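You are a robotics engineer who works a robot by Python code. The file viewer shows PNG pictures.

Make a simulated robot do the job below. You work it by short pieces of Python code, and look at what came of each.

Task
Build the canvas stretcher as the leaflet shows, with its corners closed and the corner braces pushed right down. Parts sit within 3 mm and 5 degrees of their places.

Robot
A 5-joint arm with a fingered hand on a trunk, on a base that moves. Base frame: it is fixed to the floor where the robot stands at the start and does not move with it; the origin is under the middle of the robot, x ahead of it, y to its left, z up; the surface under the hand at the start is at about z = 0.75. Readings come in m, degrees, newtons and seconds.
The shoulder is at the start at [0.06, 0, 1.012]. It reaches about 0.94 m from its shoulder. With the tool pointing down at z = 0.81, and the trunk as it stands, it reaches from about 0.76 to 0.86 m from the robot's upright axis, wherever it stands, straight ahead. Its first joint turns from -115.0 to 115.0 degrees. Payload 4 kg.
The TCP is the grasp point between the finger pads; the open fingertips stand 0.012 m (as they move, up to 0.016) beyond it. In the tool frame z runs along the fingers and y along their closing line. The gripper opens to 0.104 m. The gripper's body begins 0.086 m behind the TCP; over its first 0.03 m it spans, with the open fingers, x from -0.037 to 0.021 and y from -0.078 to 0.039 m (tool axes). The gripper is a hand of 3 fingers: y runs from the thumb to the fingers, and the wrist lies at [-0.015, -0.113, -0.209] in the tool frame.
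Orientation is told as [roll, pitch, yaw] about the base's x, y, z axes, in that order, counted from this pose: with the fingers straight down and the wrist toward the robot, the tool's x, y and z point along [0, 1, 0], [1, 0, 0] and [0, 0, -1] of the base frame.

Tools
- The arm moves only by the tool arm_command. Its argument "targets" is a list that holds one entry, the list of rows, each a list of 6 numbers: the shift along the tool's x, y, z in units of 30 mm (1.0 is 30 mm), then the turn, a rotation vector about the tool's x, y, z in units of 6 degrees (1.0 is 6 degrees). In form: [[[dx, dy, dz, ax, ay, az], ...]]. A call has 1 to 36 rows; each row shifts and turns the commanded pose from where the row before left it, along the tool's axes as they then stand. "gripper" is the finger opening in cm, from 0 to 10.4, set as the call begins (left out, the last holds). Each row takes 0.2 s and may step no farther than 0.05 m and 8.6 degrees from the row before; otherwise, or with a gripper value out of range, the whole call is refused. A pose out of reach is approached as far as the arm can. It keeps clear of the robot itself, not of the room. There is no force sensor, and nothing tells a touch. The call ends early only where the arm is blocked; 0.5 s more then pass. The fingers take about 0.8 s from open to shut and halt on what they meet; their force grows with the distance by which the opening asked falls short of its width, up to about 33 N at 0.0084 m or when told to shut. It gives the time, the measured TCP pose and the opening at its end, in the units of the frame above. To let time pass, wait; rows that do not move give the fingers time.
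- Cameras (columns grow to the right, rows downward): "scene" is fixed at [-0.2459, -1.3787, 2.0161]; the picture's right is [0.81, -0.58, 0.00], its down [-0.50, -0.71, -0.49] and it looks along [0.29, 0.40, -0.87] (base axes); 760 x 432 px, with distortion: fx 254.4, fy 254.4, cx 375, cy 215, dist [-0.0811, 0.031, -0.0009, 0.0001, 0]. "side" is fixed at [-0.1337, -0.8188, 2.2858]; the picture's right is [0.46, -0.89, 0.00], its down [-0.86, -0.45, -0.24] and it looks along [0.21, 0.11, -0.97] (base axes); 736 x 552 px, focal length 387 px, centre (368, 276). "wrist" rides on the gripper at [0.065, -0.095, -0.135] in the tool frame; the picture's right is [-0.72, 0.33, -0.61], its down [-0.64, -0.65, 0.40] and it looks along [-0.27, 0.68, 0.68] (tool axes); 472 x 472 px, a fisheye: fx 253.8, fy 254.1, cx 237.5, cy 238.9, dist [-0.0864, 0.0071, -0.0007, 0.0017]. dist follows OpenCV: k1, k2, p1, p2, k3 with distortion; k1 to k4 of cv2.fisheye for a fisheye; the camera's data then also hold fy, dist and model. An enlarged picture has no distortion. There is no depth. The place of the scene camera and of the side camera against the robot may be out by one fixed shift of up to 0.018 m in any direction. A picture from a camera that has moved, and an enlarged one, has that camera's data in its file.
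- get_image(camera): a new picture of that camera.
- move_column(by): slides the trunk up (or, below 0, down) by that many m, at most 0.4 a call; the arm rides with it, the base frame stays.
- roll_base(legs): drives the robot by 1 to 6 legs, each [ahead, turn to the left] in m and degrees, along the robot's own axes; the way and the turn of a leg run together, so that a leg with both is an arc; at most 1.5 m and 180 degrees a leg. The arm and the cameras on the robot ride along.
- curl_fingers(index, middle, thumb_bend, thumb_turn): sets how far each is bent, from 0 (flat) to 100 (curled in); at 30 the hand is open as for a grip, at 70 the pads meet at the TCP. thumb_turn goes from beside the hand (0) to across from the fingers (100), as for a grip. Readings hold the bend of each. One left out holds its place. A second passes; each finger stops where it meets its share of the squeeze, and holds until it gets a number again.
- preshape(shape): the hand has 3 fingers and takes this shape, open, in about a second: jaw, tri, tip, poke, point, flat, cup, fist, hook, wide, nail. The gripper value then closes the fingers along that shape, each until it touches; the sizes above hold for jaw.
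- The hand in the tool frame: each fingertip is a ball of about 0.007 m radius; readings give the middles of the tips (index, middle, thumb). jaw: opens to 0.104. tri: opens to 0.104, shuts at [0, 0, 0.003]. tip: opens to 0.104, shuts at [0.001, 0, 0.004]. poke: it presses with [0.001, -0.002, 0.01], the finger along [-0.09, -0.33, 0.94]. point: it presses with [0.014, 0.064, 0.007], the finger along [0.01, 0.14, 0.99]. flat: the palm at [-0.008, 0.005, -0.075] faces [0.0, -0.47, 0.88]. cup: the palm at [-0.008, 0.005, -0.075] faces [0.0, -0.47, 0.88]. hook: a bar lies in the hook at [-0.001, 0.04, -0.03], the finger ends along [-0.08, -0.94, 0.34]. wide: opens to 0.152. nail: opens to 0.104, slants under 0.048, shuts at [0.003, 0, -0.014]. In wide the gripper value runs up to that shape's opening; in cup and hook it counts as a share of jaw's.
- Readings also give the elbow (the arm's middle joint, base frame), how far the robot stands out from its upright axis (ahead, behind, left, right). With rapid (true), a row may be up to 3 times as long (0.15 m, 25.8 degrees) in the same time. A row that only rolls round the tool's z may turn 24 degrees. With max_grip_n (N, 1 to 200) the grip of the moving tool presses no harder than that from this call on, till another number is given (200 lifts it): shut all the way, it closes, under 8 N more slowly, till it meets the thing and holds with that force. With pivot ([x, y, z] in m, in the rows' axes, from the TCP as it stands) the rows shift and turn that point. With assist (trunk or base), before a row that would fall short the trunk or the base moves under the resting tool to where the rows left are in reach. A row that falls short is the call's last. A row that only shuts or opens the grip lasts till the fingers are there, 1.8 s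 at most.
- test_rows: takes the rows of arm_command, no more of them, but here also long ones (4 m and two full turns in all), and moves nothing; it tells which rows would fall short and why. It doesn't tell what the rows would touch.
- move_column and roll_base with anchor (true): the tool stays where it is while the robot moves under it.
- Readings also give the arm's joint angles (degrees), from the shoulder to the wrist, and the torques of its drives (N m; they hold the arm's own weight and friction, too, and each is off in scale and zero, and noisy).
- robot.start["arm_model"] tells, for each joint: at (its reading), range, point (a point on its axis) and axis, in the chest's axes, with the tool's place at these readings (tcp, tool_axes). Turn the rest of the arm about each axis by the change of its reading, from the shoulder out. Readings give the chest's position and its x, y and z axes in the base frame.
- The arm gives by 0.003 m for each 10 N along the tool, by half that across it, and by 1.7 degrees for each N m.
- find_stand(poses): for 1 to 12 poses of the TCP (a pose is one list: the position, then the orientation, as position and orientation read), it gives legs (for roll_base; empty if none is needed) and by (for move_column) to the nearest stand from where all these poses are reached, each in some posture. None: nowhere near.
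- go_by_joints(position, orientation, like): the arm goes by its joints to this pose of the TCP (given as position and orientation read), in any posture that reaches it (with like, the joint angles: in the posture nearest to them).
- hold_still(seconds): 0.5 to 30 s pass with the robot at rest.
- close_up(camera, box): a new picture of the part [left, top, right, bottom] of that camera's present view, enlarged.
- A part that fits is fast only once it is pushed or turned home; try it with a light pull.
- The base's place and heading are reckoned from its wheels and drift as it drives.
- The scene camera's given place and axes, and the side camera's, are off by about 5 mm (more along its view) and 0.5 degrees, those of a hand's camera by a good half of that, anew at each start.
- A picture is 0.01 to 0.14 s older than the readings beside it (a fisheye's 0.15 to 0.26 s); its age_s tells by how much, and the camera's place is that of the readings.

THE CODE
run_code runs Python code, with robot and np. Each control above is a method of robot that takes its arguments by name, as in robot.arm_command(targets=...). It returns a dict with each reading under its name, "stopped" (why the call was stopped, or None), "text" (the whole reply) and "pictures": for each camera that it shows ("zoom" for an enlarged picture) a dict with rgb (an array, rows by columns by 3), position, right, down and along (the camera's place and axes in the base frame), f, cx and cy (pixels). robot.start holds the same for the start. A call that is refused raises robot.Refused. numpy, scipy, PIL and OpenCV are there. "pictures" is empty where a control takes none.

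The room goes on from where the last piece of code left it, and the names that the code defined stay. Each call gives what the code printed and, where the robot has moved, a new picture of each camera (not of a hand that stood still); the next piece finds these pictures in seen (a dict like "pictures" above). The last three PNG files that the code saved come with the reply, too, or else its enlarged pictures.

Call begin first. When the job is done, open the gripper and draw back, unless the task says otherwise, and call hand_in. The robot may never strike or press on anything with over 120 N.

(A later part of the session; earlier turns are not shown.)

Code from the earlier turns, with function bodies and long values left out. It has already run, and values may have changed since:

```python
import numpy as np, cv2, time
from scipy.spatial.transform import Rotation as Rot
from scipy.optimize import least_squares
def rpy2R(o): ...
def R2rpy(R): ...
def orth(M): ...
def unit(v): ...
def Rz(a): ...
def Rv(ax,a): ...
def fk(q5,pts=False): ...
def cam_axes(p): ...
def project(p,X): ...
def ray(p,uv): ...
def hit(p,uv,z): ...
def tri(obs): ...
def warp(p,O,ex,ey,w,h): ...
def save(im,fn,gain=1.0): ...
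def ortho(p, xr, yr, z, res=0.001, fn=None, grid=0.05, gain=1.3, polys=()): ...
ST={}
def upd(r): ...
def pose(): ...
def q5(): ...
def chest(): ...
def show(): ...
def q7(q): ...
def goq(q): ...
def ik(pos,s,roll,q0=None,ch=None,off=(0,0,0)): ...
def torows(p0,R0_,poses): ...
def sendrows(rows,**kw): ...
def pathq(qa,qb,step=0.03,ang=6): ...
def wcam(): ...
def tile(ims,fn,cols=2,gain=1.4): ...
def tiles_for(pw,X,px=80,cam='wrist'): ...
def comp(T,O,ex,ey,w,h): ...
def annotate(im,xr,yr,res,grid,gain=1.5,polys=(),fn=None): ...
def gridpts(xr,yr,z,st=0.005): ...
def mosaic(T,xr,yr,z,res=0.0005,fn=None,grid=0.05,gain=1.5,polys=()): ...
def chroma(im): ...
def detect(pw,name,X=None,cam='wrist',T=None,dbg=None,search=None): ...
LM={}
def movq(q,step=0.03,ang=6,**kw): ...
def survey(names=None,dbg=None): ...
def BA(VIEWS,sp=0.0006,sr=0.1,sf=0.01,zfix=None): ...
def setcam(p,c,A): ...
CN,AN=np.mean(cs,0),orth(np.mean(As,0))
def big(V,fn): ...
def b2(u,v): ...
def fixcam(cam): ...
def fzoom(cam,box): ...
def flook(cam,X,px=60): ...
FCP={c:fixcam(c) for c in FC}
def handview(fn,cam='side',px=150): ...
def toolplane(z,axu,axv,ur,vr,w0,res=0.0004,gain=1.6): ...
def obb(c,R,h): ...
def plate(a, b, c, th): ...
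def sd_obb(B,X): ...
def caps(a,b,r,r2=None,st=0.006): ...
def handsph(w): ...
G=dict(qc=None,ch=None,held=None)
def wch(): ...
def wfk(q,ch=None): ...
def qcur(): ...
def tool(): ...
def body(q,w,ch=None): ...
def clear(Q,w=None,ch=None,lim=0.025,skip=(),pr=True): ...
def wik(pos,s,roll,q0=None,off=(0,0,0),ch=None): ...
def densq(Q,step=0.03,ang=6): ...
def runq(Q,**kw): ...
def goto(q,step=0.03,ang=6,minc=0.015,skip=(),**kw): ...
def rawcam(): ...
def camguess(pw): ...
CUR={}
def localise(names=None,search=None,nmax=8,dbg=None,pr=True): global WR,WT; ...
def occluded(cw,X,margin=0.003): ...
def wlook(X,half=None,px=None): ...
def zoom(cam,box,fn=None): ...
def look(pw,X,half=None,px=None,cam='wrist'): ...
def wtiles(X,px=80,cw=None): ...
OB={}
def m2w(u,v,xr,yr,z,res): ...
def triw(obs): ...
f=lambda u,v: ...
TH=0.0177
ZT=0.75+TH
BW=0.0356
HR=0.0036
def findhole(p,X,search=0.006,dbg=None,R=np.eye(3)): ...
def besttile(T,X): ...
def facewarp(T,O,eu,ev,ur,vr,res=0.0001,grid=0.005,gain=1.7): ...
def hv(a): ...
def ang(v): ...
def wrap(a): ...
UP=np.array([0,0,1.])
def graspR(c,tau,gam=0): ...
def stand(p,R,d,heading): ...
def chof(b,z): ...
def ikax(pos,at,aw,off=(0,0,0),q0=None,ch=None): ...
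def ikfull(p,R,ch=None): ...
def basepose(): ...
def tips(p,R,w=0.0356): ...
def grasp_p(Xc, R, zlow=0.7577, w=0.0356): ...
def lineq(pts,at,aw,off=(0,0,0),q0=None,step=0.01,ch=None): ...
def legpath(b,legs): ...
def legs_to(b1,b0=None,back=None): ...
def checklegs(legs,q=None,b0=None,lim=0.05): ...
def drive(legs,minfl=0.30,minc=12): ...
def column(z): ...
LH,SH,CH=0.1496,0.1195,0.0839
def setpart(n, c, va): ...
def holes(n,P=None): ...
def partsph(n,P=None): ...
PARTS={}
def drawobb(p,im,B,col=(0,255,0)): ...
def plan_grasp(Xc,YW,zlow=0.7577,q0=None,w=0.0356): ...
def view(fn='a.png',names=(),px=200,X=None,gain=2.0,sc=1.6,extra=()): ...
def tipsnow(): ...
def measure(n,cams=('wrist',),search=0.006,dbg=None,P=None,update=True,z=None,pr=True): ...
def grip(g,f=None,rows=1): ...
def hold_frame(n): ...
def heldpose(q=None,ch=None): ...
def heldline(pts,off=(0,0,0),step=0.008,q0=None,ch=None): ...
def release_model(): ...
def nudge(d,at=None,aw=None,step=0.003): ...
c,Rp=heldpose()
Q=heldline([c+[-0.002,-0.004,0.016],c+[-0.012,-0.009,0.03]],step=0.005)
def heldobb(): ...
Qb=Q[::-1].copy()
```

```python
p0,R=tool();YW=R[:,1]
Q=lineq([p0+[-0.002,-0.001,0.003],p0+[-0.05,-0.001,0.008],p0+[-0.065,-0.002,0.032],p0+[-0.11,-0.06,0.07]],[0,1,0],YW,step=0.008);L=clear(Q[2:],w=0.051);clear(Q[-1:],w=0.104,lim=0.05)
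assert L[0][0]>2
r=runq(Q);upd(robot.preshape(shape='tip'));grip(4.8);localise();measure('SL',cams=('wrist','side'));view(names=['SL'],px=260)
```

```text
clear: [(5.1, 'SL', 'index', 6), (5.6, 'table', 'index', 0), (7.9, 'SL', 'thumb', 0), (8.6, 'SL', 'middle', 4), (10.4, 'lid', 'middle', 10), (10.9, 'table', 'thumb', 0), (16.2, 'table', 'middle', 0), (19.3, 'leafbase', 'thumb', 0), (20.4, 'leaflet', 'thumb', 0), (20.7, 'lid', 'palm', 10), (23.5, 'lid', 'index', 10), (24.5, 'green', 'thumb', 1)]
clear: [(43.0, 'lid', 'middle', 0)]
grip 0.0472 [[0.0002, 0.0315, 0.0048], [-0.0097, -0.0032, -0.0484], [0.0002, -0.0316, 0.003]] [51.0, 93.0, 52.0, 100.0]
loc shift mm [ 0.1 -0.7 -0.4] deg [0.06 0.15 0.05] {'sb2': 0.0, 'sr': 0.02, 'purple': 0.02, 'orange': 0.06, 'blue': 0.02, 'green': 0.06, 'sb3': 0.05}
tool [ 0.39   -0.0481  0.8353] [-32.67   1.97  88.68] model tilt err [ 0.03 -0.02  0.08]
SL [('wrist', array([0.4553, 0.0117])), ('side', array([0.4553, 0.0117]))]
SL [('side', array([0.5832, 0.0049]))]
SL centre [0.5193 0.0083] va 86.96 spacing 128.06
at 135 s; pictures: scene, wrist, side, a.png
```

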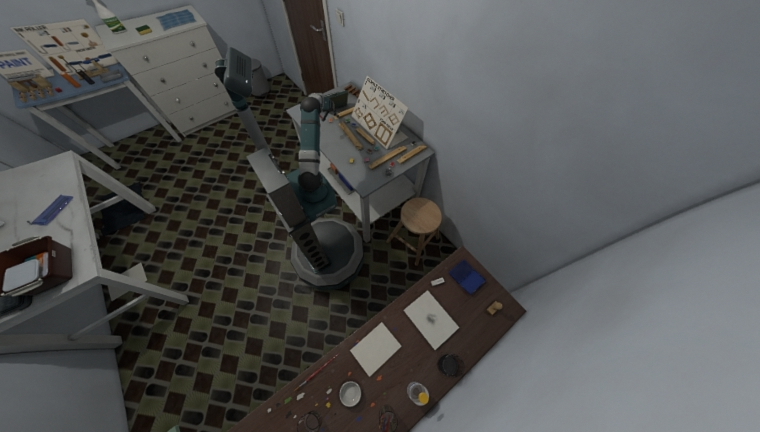

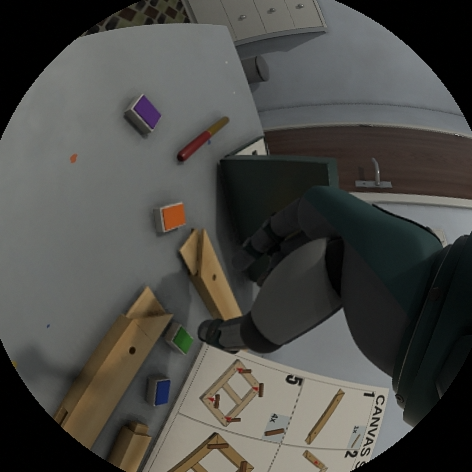

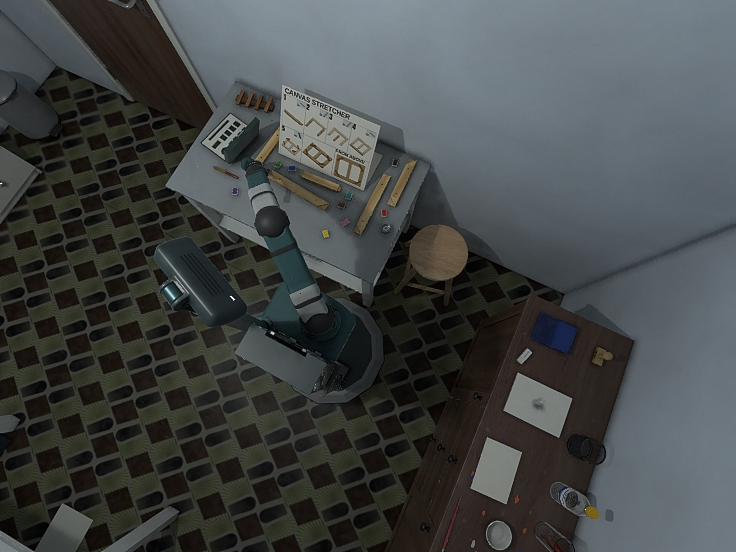

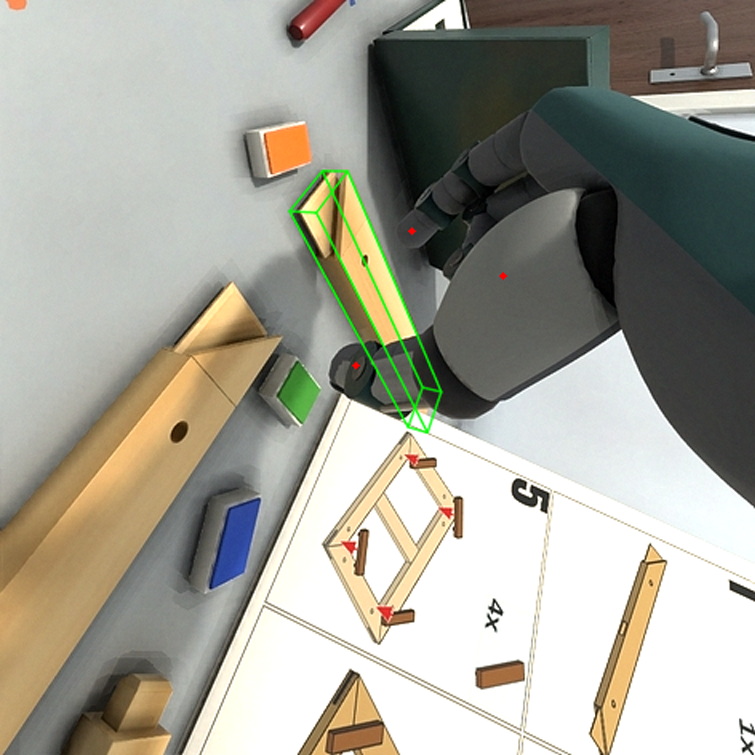

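```python
lib10=r'''
def handsph(w):
    h=w/2+0.007;S=[];N=[];tipsh=ST.get('shape') in('tip','nail')
    def add(n,s): S.append(s);N.extend([n]*len(s))
    F=[('index',[(.0003 if tipsh else .006,h,.0035),(.002 if tipsh else .007,h+.006,-.012),(.005 if tipsh else .008,.5*h+.028,-.037),(.009,.028,-.078)],[.007,.0085,.009,.01]),
       ('middle',[(-.009,-.004,-.048),(-.01,.003,-.032),(-.011,.026,-.032),(-.011,.032,-.08)] if tipsh else [(-.011,h,.003),(-.011,h+.011,-.010),(-.011,.6*h+.033,-.035),(-.011,.032,-.08)],[.007,.0085,.009,.01]),
       ('thumb',[(0,-h-.001,.003),(0,-h-.006,-.016),(0,-.6*h-.021,-.05),(0,-.03,-.085)],[.008,.009,.012,.017])]
    for n,P,rr in F:
        for i in range(3): add(n,caps(P[i],P[i+1],rr[i],rr[i+1]))
    add('palm',caps((-.008,.005,-.095),(-.015,-.05,-.13),.028,.033))
    add('wrist',caps((-.015,-.06,-.138),(-.015,-.113,-.209),.036,.042))
    add('cam',np.array([np.r_[CN-0.012*AN[:,2],0.021],np.r_[CN-0.03*AN[:,2],0.01]]));add('cam',caps(CN,(-.0,-.065,-.135),.009))
    return np.vstack(S),N
PIN=np.array([0.0003,0,0.0032])    # middle of the pinch in the tool frame
def pinchline(pts,c,gam=0,step=0.006,q0=None,ch=None):
    return lineq(pts,[0,1,0],graspR(c,0,gam)[:,1],off=PIN,step=step,q0=q0,ch=ch)
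def pinch(): p,R=tool();return p+R@PIN
def tau_now(q=None,ch=None):
    R=wfk(qcur() if q is None else q,ch)[1];return float(np.degrees(np.arcsin(-R[2,0])))
'''
open('lib10.py','w').write(lib10);exec(lib10)
c,va=PARTS['SL'];g=c+UP*0.0115+hv(va)*0.001
Q=pinchline([g+[-0.085,0.003,0.027],g+[-0.07,0.003,0.004],g+[0,0,0.001]],va,step=0.007);L=clear(Q,w=0.048);print(Q[-1],tau_now(Q[-1]))
assert L[0][0]>2
r=runq(Q);localise();print(tipsnow(),g);measure('SL',cams=('wrist','side'));view(names=['SL'],px=200)
```

```text
clear: [(4.8, 'table', 'thumb', 28), (5.1, 'leaflet', 'thumb', 28), (5.2, 'SL', 'thumb', 28), (5.2, 'leafbase', 'thumb', 28), (5.3, 'table', 'index', 28), (6.5, 'SL', 'index', 17), (16.7, 'lid', 'middle', 13), (20.4, 'SL', 'middle', 28), (21.0, 'lid', 'palm', 13), (21.9, 'lid', 'index', 28), (24.8, 'green', 'thumb', 24)]
[-47.7318  76.7984  39.3639  12.7972 -52.4351] 38.05356608389868
loc shift mm [-0.   0.3 -1.2] deg [-0.02 -0.   -0.04] {'orange': 0.0, 'green': 0.0, 'sb3': 0.0}
tool [0.517  0.0074 0.7649] [-38.06  -0.    86.88] model tilt err [ 0.01 -0.01  0.05]
[[ 0.5216  0.0387  0.761 ]
 [ 0.4949  0.0042  0.8078]
 [ 0.517  -0.0242  0.7624]] [0.5193 0.0093 0.7615]
SL [('wrist', array([0.4554, 0.0117]))]
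SL [('side', array([0.5832, 0.0049]))]
SL centre [0.5193 0.0083] va 86.95 spacing 127.94
at 141 s; pictures: scene, wrist, side, a.png
```

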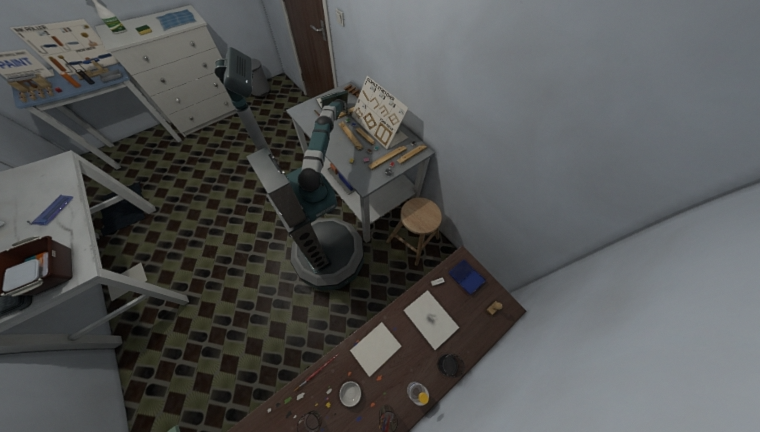

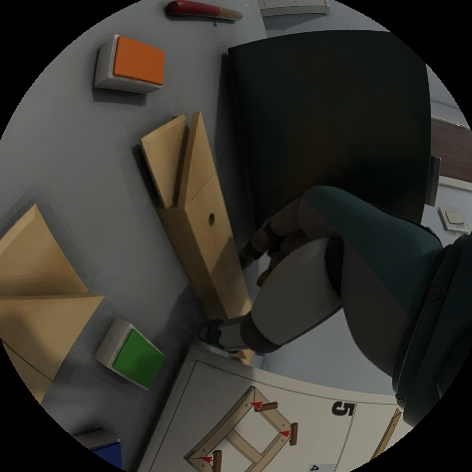

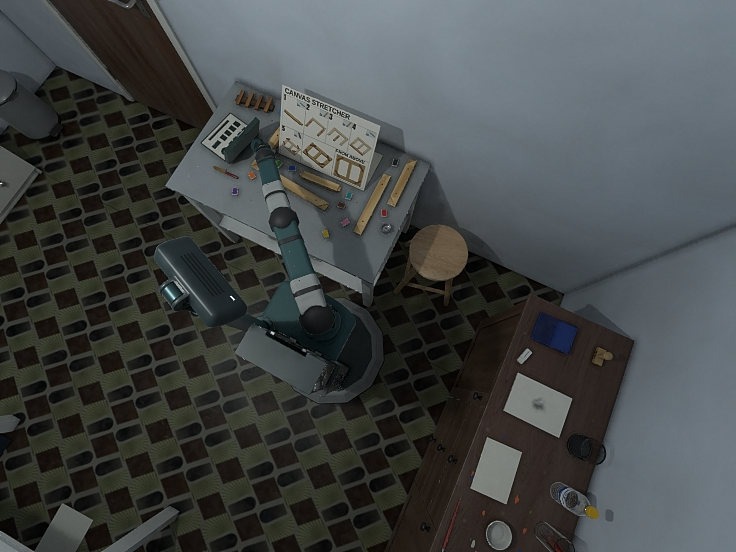

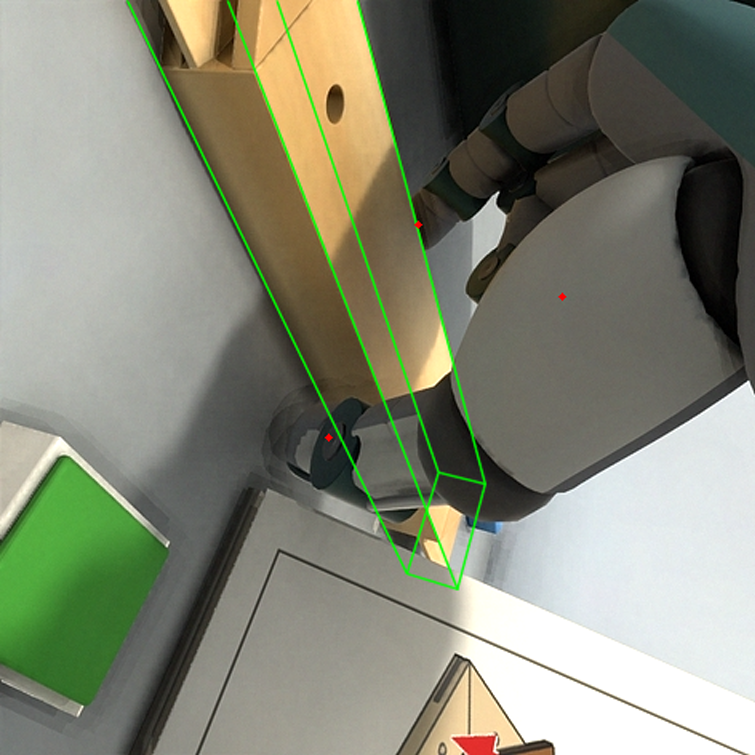

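```python
grip(0,20);localise();print(tipsnow());measure('SL',cams=('wrist','side'))
hold_frame('SL');c,Rp=heldpose()
Q=heldline([c+[0,0,0.012]],step=0.004);r=runq(Q);localise()
view(px=200,extra=[heldobb()]);print(ST['gripper_width'],ST['fingertips'])
```

```text
grip 0.0299 [[0.0013, 0.0213, 0.0045], [-0.009, -0.0037, -0.0532], [0.0001, -0.0223, 0.003]] [58.0, 97.0, 59.0, 100.0]
loc shift mm [-0.   0.  -1.2] deg [-0.02  0.02  0.  ] {'orange': 0.0, 'green': 0.0, 'sb3': 0.01}
tool [0.5173 0.0076 0.7653] [-38.04  -0.05  86.85] model tilt err [0.05 0.01 0.02]
[[ 0.5202  0.0288  0.761 ]
 [ 0.4893  0.0045  0.8165]
 [ 0.5178 -0.0147  0.7628]]
SL [('wrist', array([0.4553, 0.0123]))]
SL [('side', array([0.5828, 0.0055]))]
SL centre [0.519  0.0089] va 86.94 spacing 127.63
loc shift mm [ 0.3 -1.3 -0.8] deg [-0.02 -0.03 -0.  ] {'orange': 0.0, 'green': 0.0, 'sb3': 0.01}
tool [0.5165 0.0077 0.777 ] [-38.01   0.02  86.9 ] model tilt err [-0.01  0.04  0.08]
0.0289 [[-0.0008, 0.0224, 0.0036], [-0.0091, -0.0034, -0.0578], [0.0001, -0.0223, 0.003]]
at 145 s; pictures: scene, wrist, side, a.png
```

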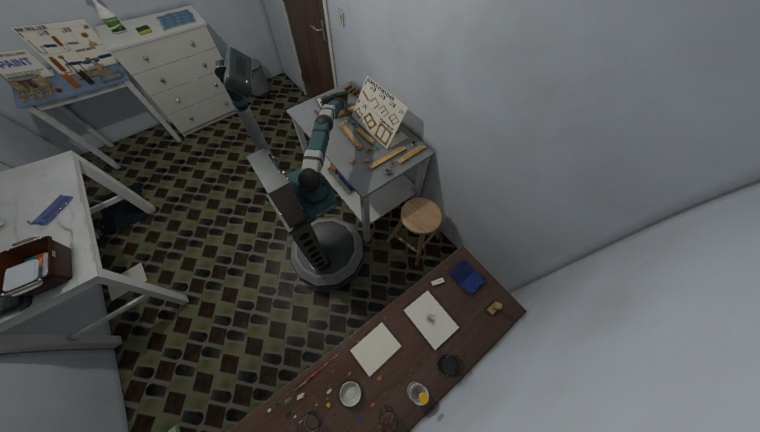

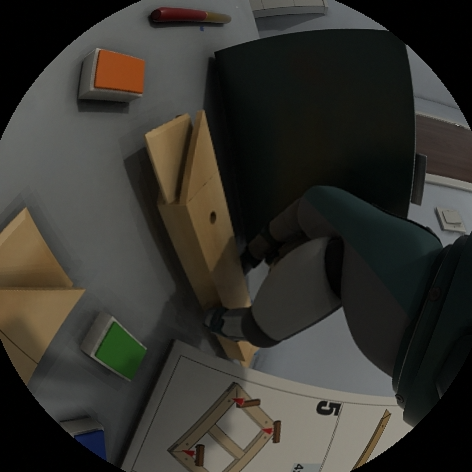

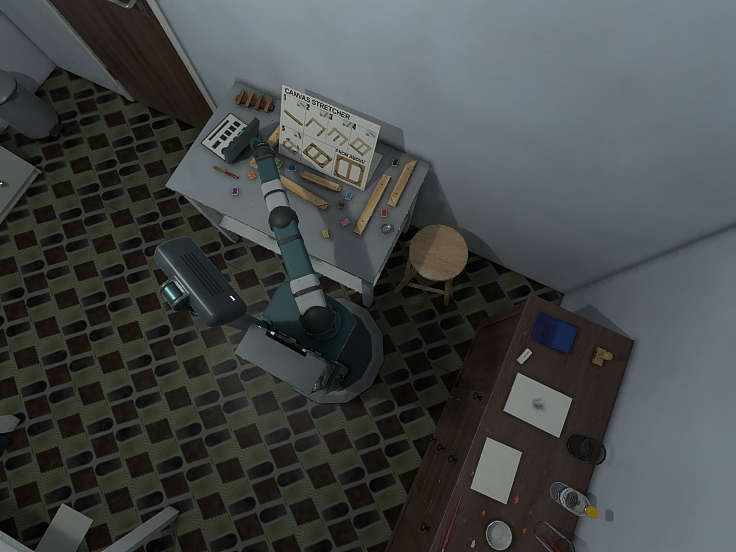

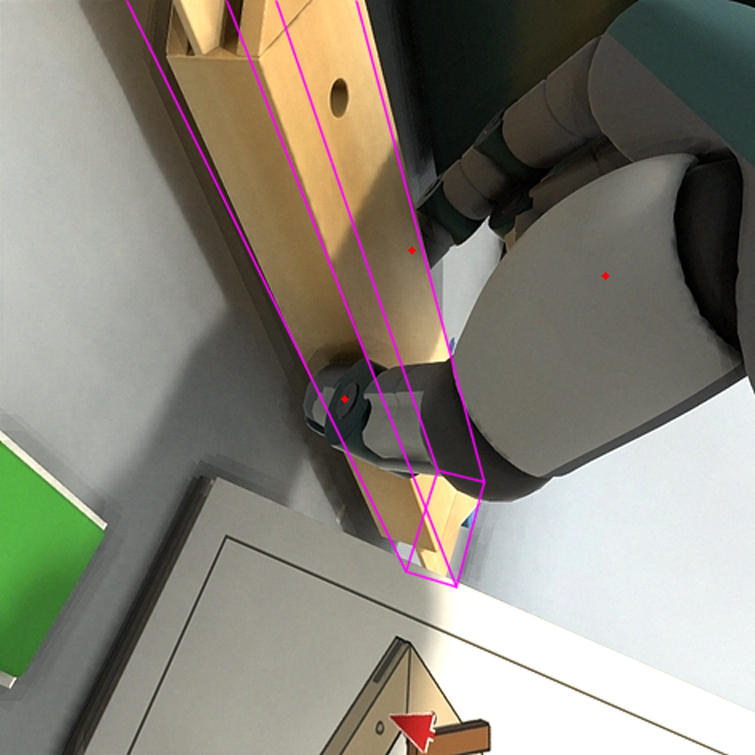

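```python
lib11=r'''
CW=0.0312
def model_edges(n):
    E=[]  # (a,b,normals of the two faces)
    Z=np.array([0,0,1.]);Y=np.array([0,1.,0]);X=np.array([1.,0,0])
    if n[0] in 'LS':
        L=LH if n[0]=='L' else SH;w=BW/2;l=L-BW;h=0.0941 if n[0]=='L' else 0.064
        E+=[([-L+.003,w,TH],[L-.003,w,TH],[Z,Y]),([-l,-w,TH],[l,-w,TH],[Z,-Y]),([-l,-w,0],[l,-w,0],[-Y]),([-L+.003,w,0],[L-.003,w,0],[Y])]
        for s in(-1,1):
            E.append(([s*(l+.003),-w+.003,TH],[s*(L-.003),w-.003,TH],[Z]))
            a=np.linspace(0,2*np.pi,17)
            P=np.c_[s*h+HR*np.cos(a),HR*np.sin(a),np.full(17,TH)]
            E+=[(P[i],P[i+1],[Z]) for i in range(16)]
    else:
        L,w,t=(CH,CW/2,TH) if n[0]=='C' else (BRL/2,BRW/2,BRT)
        for s in(-1,1):
            E+=[([-L+.001,s*w,t],[L-.001,s*w,t],[Z,s*Y]),([-L+.001,s*w,0],[L-.001,s*w,0],[s*Y]),([s*L,-w+.001,t],[s*L,w-.001,t],[Z,s*X]),([s*L,s*w,.001],[s*L,s*w,t-.001],[s*X,s*Y]),([s*L,-s*w,.001],[s*L,-s*w,t-.001],[s*X,-s*Y])]
    S=[]
    for a,b,N in E:
        a=np.array(a,float);b=np.array(b,float);k=max(1,int(np.linalg.norm(b-a)/(0.003 if n[0]!='B' else 0.0015)))
        for t in (np.arange(k)+.5)/k: S.append((a+(b-a)*t,unit(b-a),N))
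    return S
def visible(cam,X,skip=(),wrist=True):
    X=np.atleast_2d(X);ok=np.ones(len(X),bool)
    if wrist:
        S,N=handsph(ST['gripper_width']+0.002);S=S[[n!='cam' for n in N]];C=CUR['p']+S[:,:3]@CUR['R'].T;r=S[:,3]+0.002
    else:
        S,N=body(qcur(),ST['gripper_width']);S=S[[n!='held' for n in N]];C=S[:,:3];r=S[:,3]+0.003
    C=C-cam;D=X-cam;L=np.linalg.norm(D,axis=1);D=D/L[:,None];t=D@C.T
    d2=(C**2).sum(1)[None]-t**2
    ok&=~((d2<r**2)&(t>0)&(t<L[:,None]+0.002)).any(1)
    for n,(c,R,h) in OB.items():
        if n in skip or n in('table','wall'): continue
        o=(cam-c)@R;d=D@R;d=np.where(np.abs(d)<1e-9,1e-9,d);t1=(-h-o)/d;t2=(h-o)/d
        tn=np.minimum(t1,t2).max(1);tf=np.maximum(t1,t2).min(1)
        ok&=~((tn<tf)&(tn<L-0.003)&(tf>0))
    return ok
def fitpart(n,c,Rp,cams=('wrist',),dof=6,rng=(0.003,0.0015,0.0007),fn=None,px=None,skip=(),T=None,prior=(0.004,4),pr=True):
    S=model_edges(n);P=np.array([s[0] for s in S]);D=np.array([s[1] for s in S]);c=np.array(c,float);Rp=np.array(Rp,float);c0,R0_=c.copy(),Rp.copy()
    if T is None:
        T={}
        for cam in cams:
            X=c+P@Rp.T
            if cam=='wrist':
                v=visible(CUR['cw']['position'],X,skip=(n,)+tuple(skip));T[cam]=wtiles(X[v],px=px or 110) if v.any() else []
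            else: T[cam]=[flook(cam,c,max(50,np.ptp(project(FCP[cam],X),axis=0).max()*1.5))]
    for cam in T:
        for t in T[cam]:
            if 'f32' not in t: t['f32']=cv2.GaussianBlur(np.sqrt(t['rgb'].astype(np.float32)+4),(0,0),1.0)
    for rg in rng:
        M=[]
        for cam in T:
            if not T[cam]: continue
            cp=T[cam][0]['position'];X=c+P@Rp.T;Dw=D@Rp.T;V=cp-X;dist=np.linalg.norm(V,axis=1);V=V/dist[:,None]
            ok=np.array([max(V[i]@(Rp@nn) for nn in S[i][2])>0.12 for i in range(len(S))])&visible(cp,X,skip=(n,)+tuple(skip),wrist=cam=='wrist')
            Nn=np.cross(Dw,V);Nn/=np.linalg.norm(Nn,axis=1,keepdims=True)
            tt=np.linspace(-rg,rg,41)
            UV=[project(t,X) for t in T[cam]];mg=np.array([np.minimum(np.minimum(u[:,0],t['rgb'].shape[1]-u[:,0]),np.minimum(u[:,1],t['rgb'].shape[0]-u[:,1])) for u,t in zip(UV,T[cam])])
            for i in np.where(ok&(mg.max(0)>12))[0]:
                k=mg[:,i].argmax();t=T[cam][k]
                acc=0
                for o in(-0.0004,0,0.0004):
                    uv=project(t,X[i]+Dw[i]*o+tt[:,None]*Nn[i]).astype(np.float32)
                    acc=acc+cv2.remap(t['f32'],uv[None,:,0],uv[None,:,1],cv2.INTER_CUBIC,borderMode=cv2.BORDER_REPLICATE)[0]/3
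                g=np.linalg.norm(np.gradient(acc,axis=0),axis=1)/(tt[1]-tt[0])*dist[i]/t['f'];w=g*(1-0.5*(tt/rg)**2);j=int(w.argmax())
                if g[j]<0.08 or j in(0,40): continue
                lo=j;hi=j
                while lo>0 and g[lo-1]>0.7*g[j] and g[lo-1]<=g[lo]*1.05: lo-=1
                while hi<40 and g[hi+1]>0.7*g[j] and g[hi+1]<=g[hi]*1.05: hi+=1
                ww=g[lo:hi+1]-0.69*g[j];s=(tt[lo:hi+1]*ww).sum()/ww.sum()
                Y=X[i]+s*Nn[i];nrm=unit(np.cross(Dw[i],cp-Y));M.append((i,Y,nrm,0.0001 if cam=='wrist' else 0.00025,cam,k))
        if len(M)<5: print('fit: too few');return c,Rp,T
        I=np.array([m[0] for m in M]);Y=np.array([m[1] for m in M]);Nn=np.array([m[2] for m in M]);sg=np.array([m[3] for m in M])
        def un(x):
            x=np.r_[x[0],x[1],0,0,0,x[2]] if dof==3 else (np.r_[x[:3],0,0,x[3]] if dof==4 else x)
            return c+x[:3],Rot.from_rotvec(x[3:]).as_matrix()@Rp
        def f(x):
            cc,RR=un(x);r=((cc+P[I]@RR.T-Y)*Nn).sum(1)/sg
            return np.r_[r,(cc-c0)/prior[0],Rot.from_matrix(RR@R0_.T).as_rotvec()/np.radians(prior[1])]
        o=least_squares(f,np.zeros(dof),loss='soft_l1',x_scale=0.001);o=least_squares(f,o.x,loss='cauchy',f_scale=1.5,x_scale=0.001)
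        c,Rp=un(o.x);res=o.fun[:-6]
    e=Rot.from_matrix(Rp).as_euler('ZYX',degrees=True)
    if pr: print('fit',n,c,'va %.2f'%wrap(e[0]+90),'pitch(u down) %.2f roll(v up) %.2f'%(e[1],e[2]),'n',len(M),'inl %.2f'%(np.abs(res)<2.5).mean())
    if fn:
        ims=[]
        for cam in T:
            for k,t in enumerate(T[cam]):
                mm=[(m,r) for m,r in zip(M,res) if m[4]==cam and m[5]==k]
                if len(mm)<4: continue
                im=np.clip(t['rgb']*1.8,0,255).astype(np.uint8)
                for m,r in mm:
                    u,v=project(t,c+Rp@P[m[0]])[0];cv2.circle(im,(int(u),int(v)),2,(0,255,0) if abs(r)<2.5 else (255,0,0),-1)
                ims.append(cv2.resize(im,(int(im.shape[1]*360/im.shape[0]),360)))
        tile(ims,fn,cols=4,gain=1)
    return c,Rp,T
def fitheld(cams=('wrist',),fn=None,update=True,**kw):
    c,Rp=CUR['p']+CUR['R']@G['hp'],CUR['R']@G['hR']
    c,Rp,T=fitpart(G['hn'],c,Rp,cams,fn=fn,**kw)
    if update:
        G['hp']=CUR['R'].T@(c-CUR['p']);G['hR']=CUR['R'].T@Rp
        S=partsph(G['hn'],(np.zeros(3),90));G['held']=np.c_[G['hp']+S[:,:3]@G['hR'].T,S[:,3]]
    return c,Rp
'''
open('lib11.py','w').write(lib11);exec(lib11)
c,Rp=fitheld(('wrist','side'),fn='a.png',rng=(0.005,0.003,0.0015,0.0007))
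upd(robot.hold_still(seconds=4));localise(pr=False)
c,Rp=fitheld(('wrist','side'));print(ST['gripper_width'],ST['fingertips'])
```

```text
fit SL [0.5184 0.0084 0.7625] va 85.19 pitch(u down) -0.13 roll(v up) 1.17 n 242 inl 0.97
fit SL [0.5195 0.008  0.7632] va 87.70 pitch(u down) -1.12 roll(v up) -1.05 n 238 inl 0.96
0.0286 [[-0.0008, 0.0224, 0.0036], [-0.0091, -0.0034, -0.0578], [-0.0016, -0.0222, 0.0027]]
at 149 s; pictures: scene, wrist, side, a.png
```

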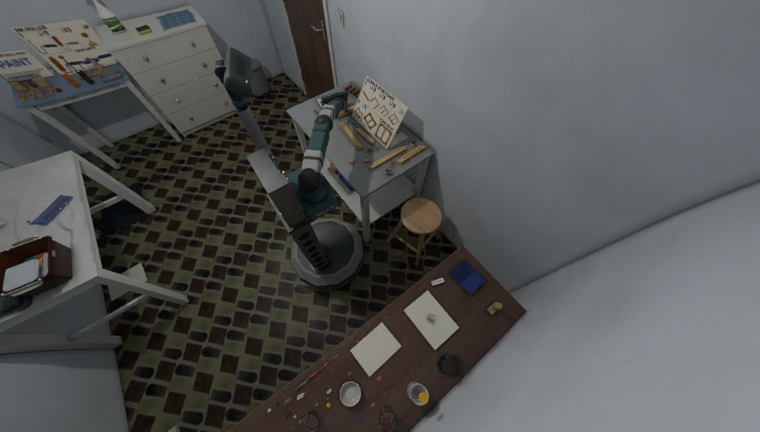

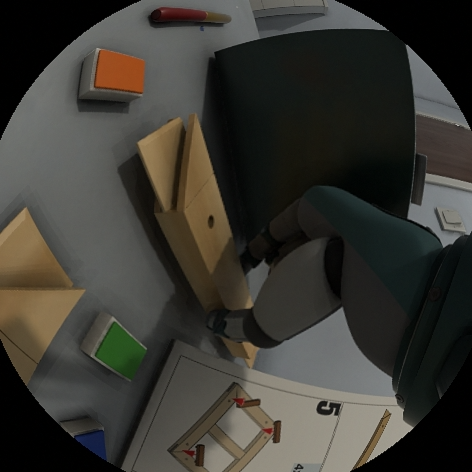

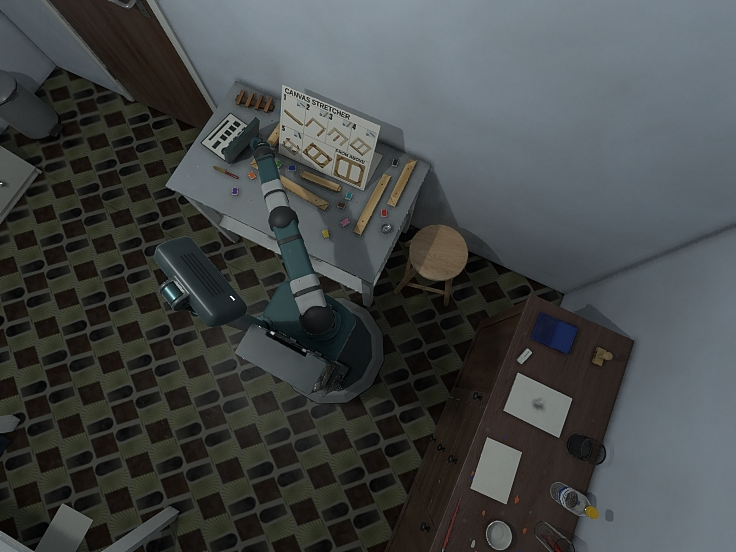

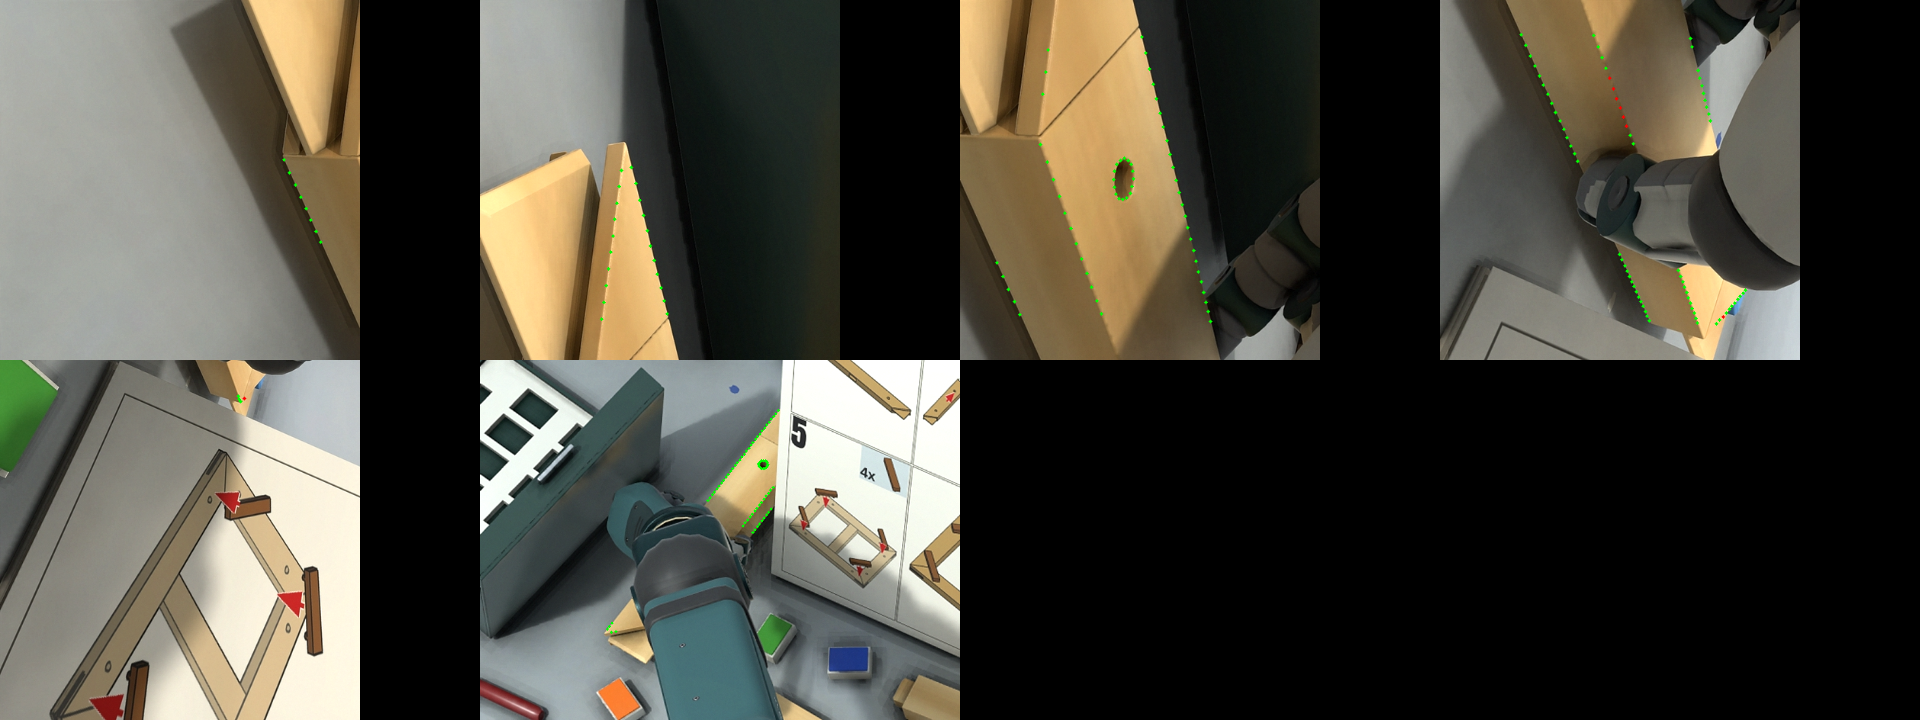

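```python
grip(0,11)
for i in range(3):
    upd(robot.hold_still(seconds=2));localise(pr=False,nmax=3)
    c,Rp=fitheld(('wrist',),rng=(0.004,0.002,0.0007));print(ST['clock'],ST['gripper_width'],ST['fingertips'])
view(px=200,extra=[heldobb()]);
```

```text
grip 0.0292 [[0.0003, 0.0218, 0.0038], [-0.0091, -0.0034, -0.0578], [-0.0009, -0.0233, 0.002]] [58.0, 100.0, 59.0, 100.0]
fit SL [0.5182 0.0072 0.7623] va 88.39 pitch(u down) 0.01 roll(v up) -0.95 n 160 inl 0.93
152.6 0.0305 [[0.0009, 0.0219, 0.004], [-0.0091, -0.0034, -0.0578], [-0.0009, -0.0233, 0.002]]
fit SL [0.5179 0.0076 0.7623] va 86.53 pitch(u down) 0.18 roll(v up) 1.04 n 165 inl 0.95
155.1 0.0307 [[0.0003, 0.0227, 0.0041], [-0.0091, -0.0034, -0.0578], [0.0001, -0.0243, 0.0028]]
fit SL [0.5185 0.0074 0.7628] va 88.01 pitch(u down) -0.41 roll(v up) -0.23 n 161 inl 0.94
157.6 0.0309 [[0.0003, 0.0227, 0.0041], [-0.0091, -0.0034, -0.0578], [-0.0014, -0.0229, 0.0033]]
at 158 s; pictures: scene, wrist, side, a.png
```

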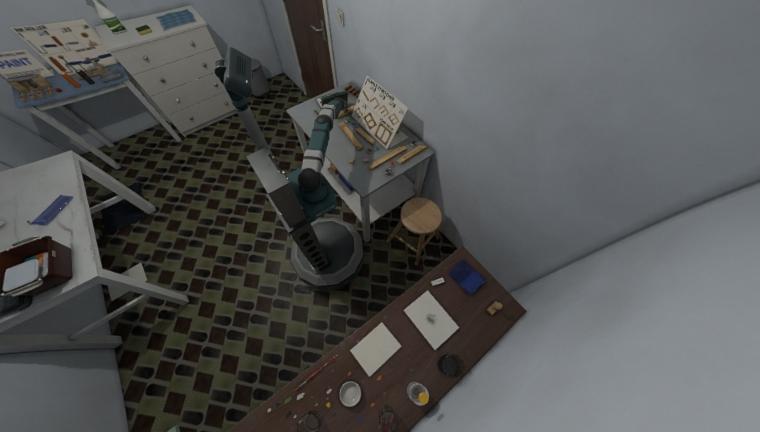

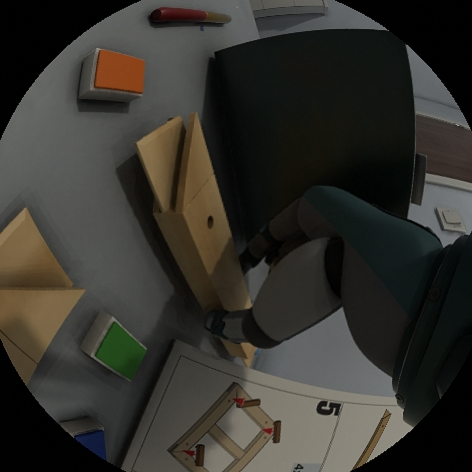

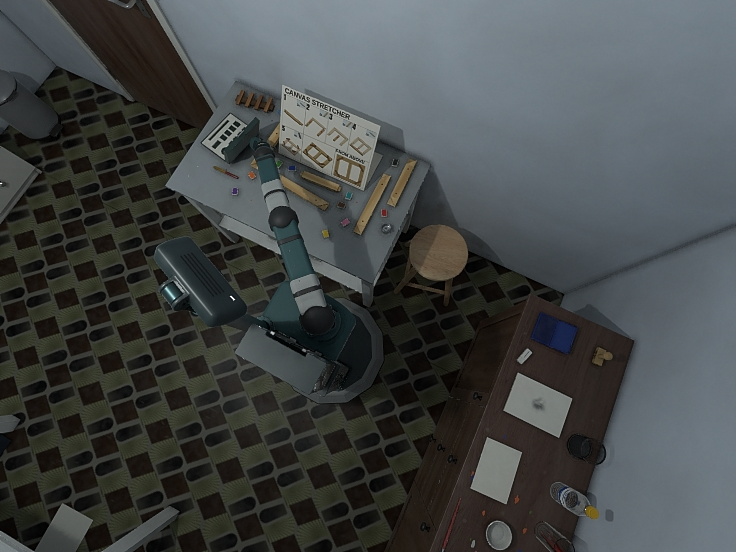

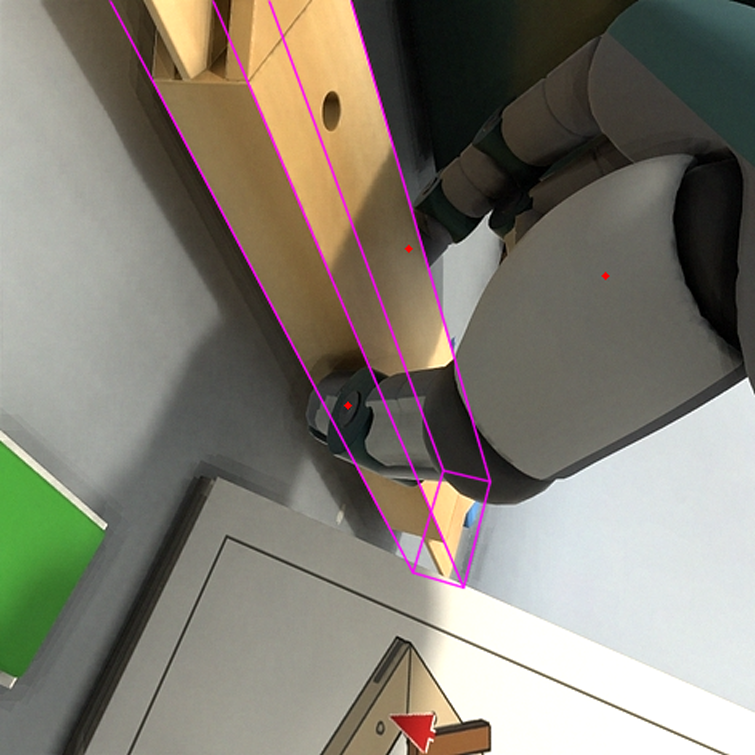

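```python
G['hR']=tool()[1].T@Rz(87.2-90)
c,Rp=heldpose()
Q=heldline([c+[-0.01,-0.003,0.022]],step=0.005);clear(Q);r=runq(Q)
r=drive([[-0.195,0]],minc=8)
localise(search=0.015);c,Rp=fitheld(('wrist',),rng=(0.006,0.003,0.0015,0.0007));view(px=260,extra=[heldobb()]);print(basepose())
```

```text
clear: [(11.9, 'table', 'held', 0), (12.0, 'lid', 'middle', 5), (13.4, 'leaflet', 'thumb', 0), (14.2, 'orange', 'held', 1), (16.6, 'table', 'thumb', 0), (16.8, 'lid', 'palm', 5), (17.0, 'table', 'index', 0), (17.4, 'leafbase', 'held', 0), (18.0, 'leafbase', 'thumb', 0), (20.2, 'lid', 'index', 5), (20.3, 'leaflet', 'held', 5)]
end [-0.3157 -0.5964 -0.1038] floor {'legR': 0.314} arm [(11.8, 'lid', 'middle', 0), (16.7, 'lid', 'palm', 0), (18.2, 'leaflet', 'held', 4), (20.0, 'lid', 'index', 0), (21.5, 'purple', 'held', 6), (21.6, 'orange', 'held', 1), (23.6, 'leaflet', 'thumb', 0), (26.6, 'orange', 'thumb', 7)]
base [-0.3158 -0.5952 -0.2033]
LOCALISE: too few []
tool [0.3131 0.0054 0.7993] [-38.03  -0.09  87.18] model tilt err [-0.02 -0.03  0.09]
fit SL [0.3149 0.0058 0.7847] va 86.99 pitch(u down) 0.03 roll(v up) -0.01 n 163 inl 0.96
[-0.3136 -0.5957 -0.1054]
at 161 s; pictures: scene, wrist, side, a.png
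```

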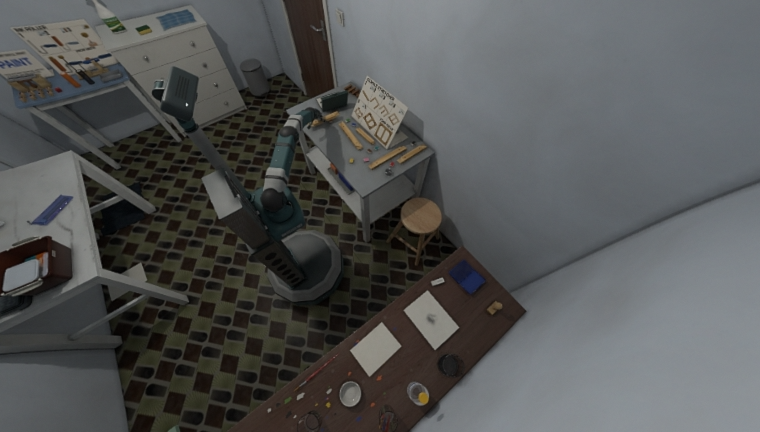

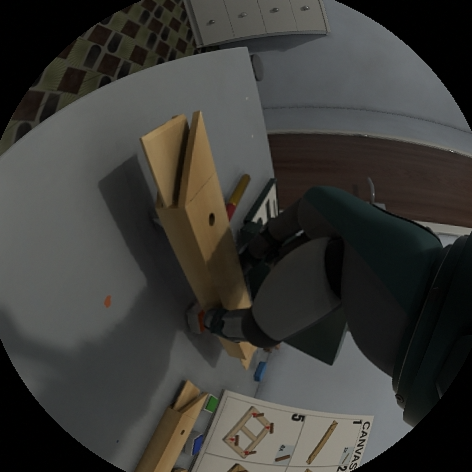

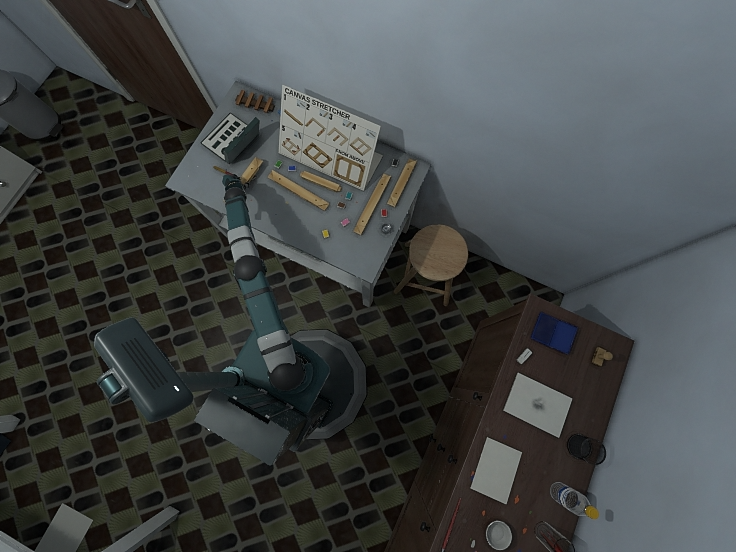

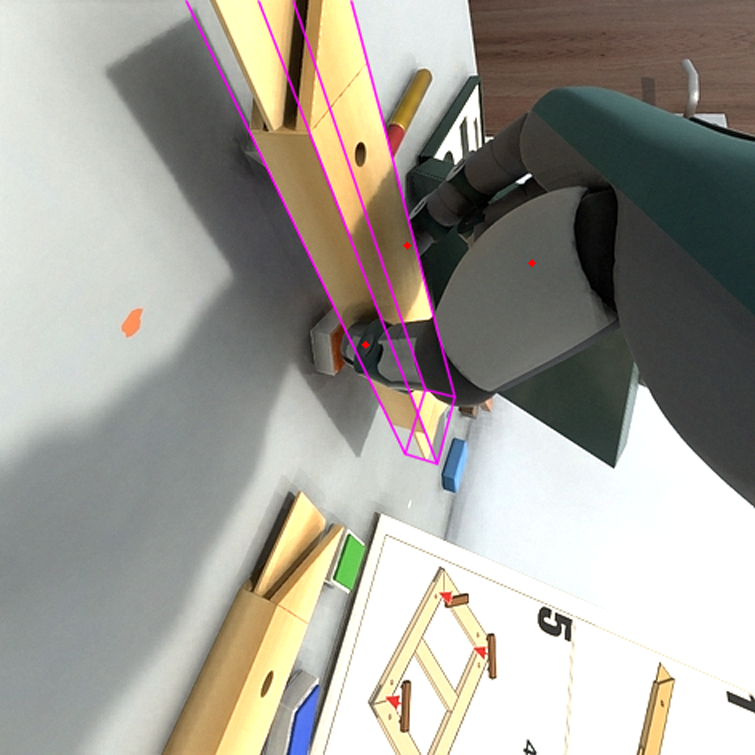

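```python
def home(n,ref='L1'):
    c,va=PARTS[ref];u=hv(va-90);v=hv(va)
    if n=='SL': return c-u*(LH-BW/2)-v*(SH-BW/2),wrap(va+90)
    if n=='SR': return c+u*(LH-BW/2)-v*(SH-BW/2),wrap(va-90)
    if n=='CB': return c-v*(SH-BW/2),wrap(va-90)
    if n=='L2': return c-v*2*(SH-BW/2),wrap(va+180)
_detect0=detect
def detect(pw,name,X=None,cam='wrist',T=None,dbg=None,search=None):
    L=LM[name]
    if L['kind']!='hole': return _detect0(pw,name,X,cam,T,dbg,search)
    X=L['X'];uv=project(pw,X)[0]
    if not(8<uv[0]<464 and 8<uv[1]<464) or np.hypot(uv[0]-pw['cx'],uv[1]-pw['cy'])>240: return None
    s=search or 0.005
    p=look(pw,X,px=max(55,2.4*(s+0.006)/np.linalg.norm(X-pw['position'])*254));o=findhole(p,X,s,dbg)
    if o['score']<0.6: return None
    return dict(name=name,X=o['X'],d=cam_axes(p)@unit(o['X']-p['position']))
def holemarks(n,on=True):
    for i,X in enumerate(holes(n)):
        if on: LM['h%s%d'%(n,i)]=dict(X=X,kind='hole')
        else: LM.pop('h%s%d'%(n,i),None)
measure('L1',cams=('side','scene'));holemarks('L1')
hc,hva=home('SL');print(hc,hva)
tgt=hc-hv(PARTS['L1'][1])*0.05
c,Rp=heldpose()
Q=heldline([tgt+UP*0.033,tgt+UP*0.012],step=0.008);clear(Q);print(ang(heldpose(Q[-1])[1][:,1]))
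r=runq(Q);dbg=[];localise(dbg=dbg);c,Rp=fitheld(('wrist','side'),rng=(0.006,0.003,0.0015,0.0007));view(px=300,extra=[heldobb()],names=['L1']);print(basepose())
```

```text
L1 [('side', array([ 0.4039, -0.1126])), ('scene', array([ 0.4042, -0.1126]))]
L1 [('side', array([ 0.3887, -0.3003])), ('scene', array([ 0.3887, -0.3004]))]
L1 centre [ 0.3964 -0.2065] va -4.67 spacing 188.36
[ 0.3058 -0.0669  0.75  ] 85.33447560133084
clear: [(12.0, 'table', 'held', 15), (13.5, 'L1', 'held', 15), (16.3, 'table', 'thumb', 15), (16.8, 'table', 'index', 15), (21.3, 'orange', 'held', 5), (21.8, 'purple', 'held', 2)]
86.87666394254957
loc shift mm [-2.2 -0.1 -0.7] deg [-0.02  0.03 -0.22] {'sb1': 0.01, 'sy': 0.02, 'sb2': 0.03, 'hL10': 0.04}
tool [ 0.2533 -0.0656  0.7761] [-38.11   0.07  86.87] model tilt err [-0.16 -0.04  0.13]
fit SL [ 0.2553 -0.065   0.7613] va 86.68 pitch(u down) -0.03 roll(v up) -0.25 n 275 inl 0.95
[-0.3162 -0.5962 -0.295 ]
at 165 s; pictures: scene, wrist, side, a.png
```

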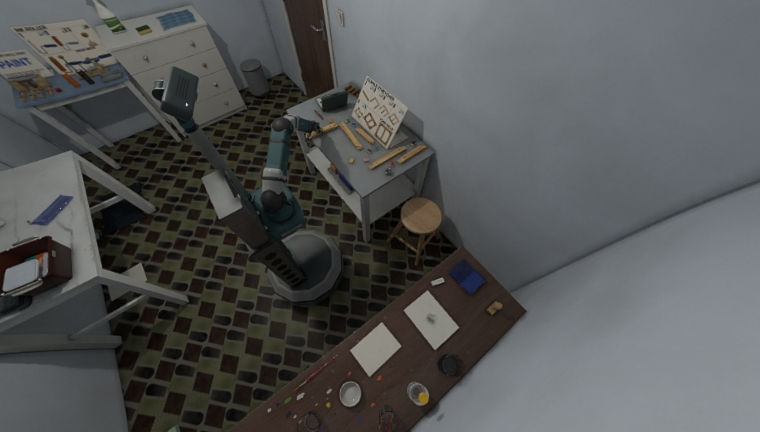

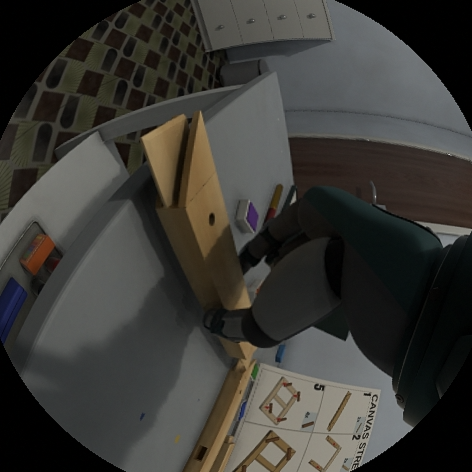

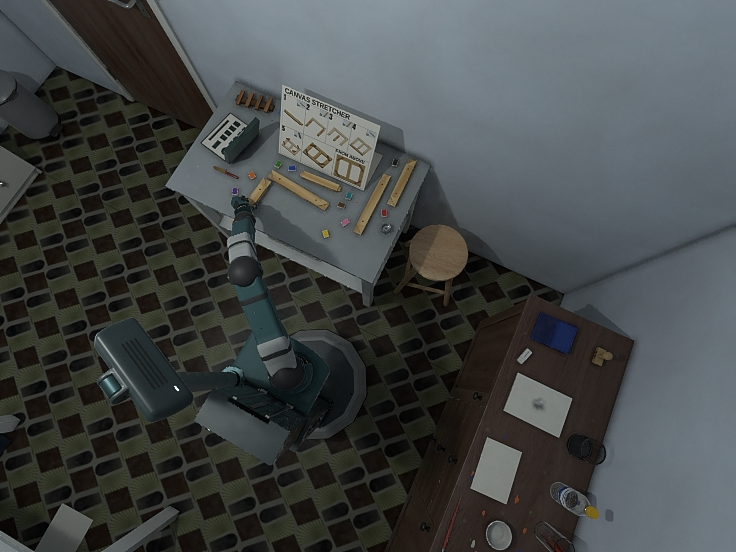

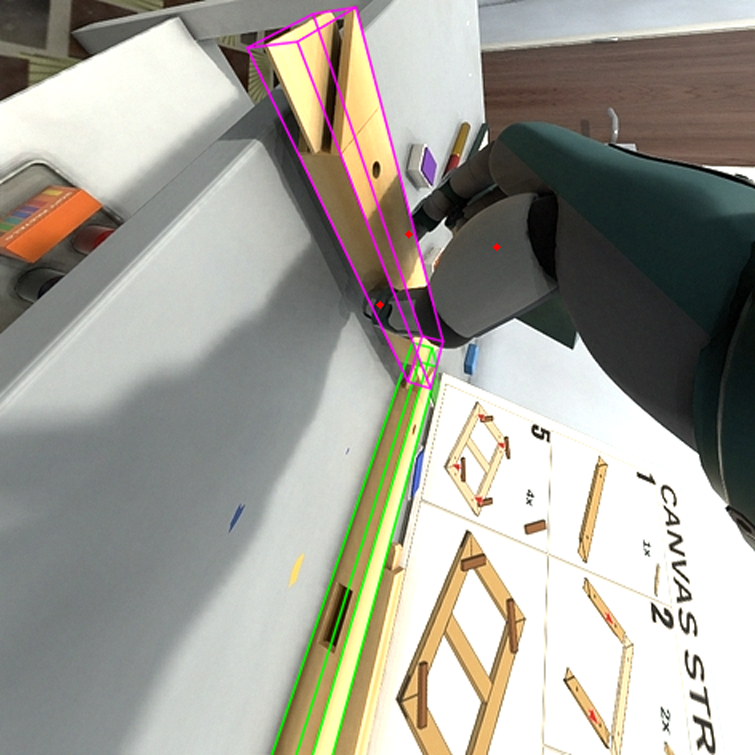

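```python
c,Rp=heldpose()
G['hR']=tool()[1].T@Rz(ang(Rp[:,1])-90)
Q=heldline([tgt+UP*0.0],step=0.003);r=runq(Q)
localise(pr=False);c,Rp=fitheld(('wrist','side'));print(pinch(),ST['fingertips'])
def corner_view(X,fn='b.png',half=0.06,cams=('side','scene'),polys=()):
    ims=[np.array(mosaic([flook(cm,X,50)],[X[0]-half,X[0]+half],[X[1]-half,X[1]+half],ZT,res=half/280,grid=0.02,gain=1.7,polys=polys)) for cm in cams];tile(ims,fn,gain=1)
corner_view([0.39,-0.075,ZT])
```

```text
fit SL [ 0.2561 -0.0621  0.7501] va 87.12 pitch(u down) 0.02 roll(v up) -0.08 n 275 inl 0.96
[ 0.2558 -0.0625  0.7623] [[-0.0004, 0.0214, 0.0042], [-0.0091, -0.0034, -0.0578], [-0.0004, -0.0231, 0.0037]]
at 167 s; pictures: scene, wrist, side, b.png
```

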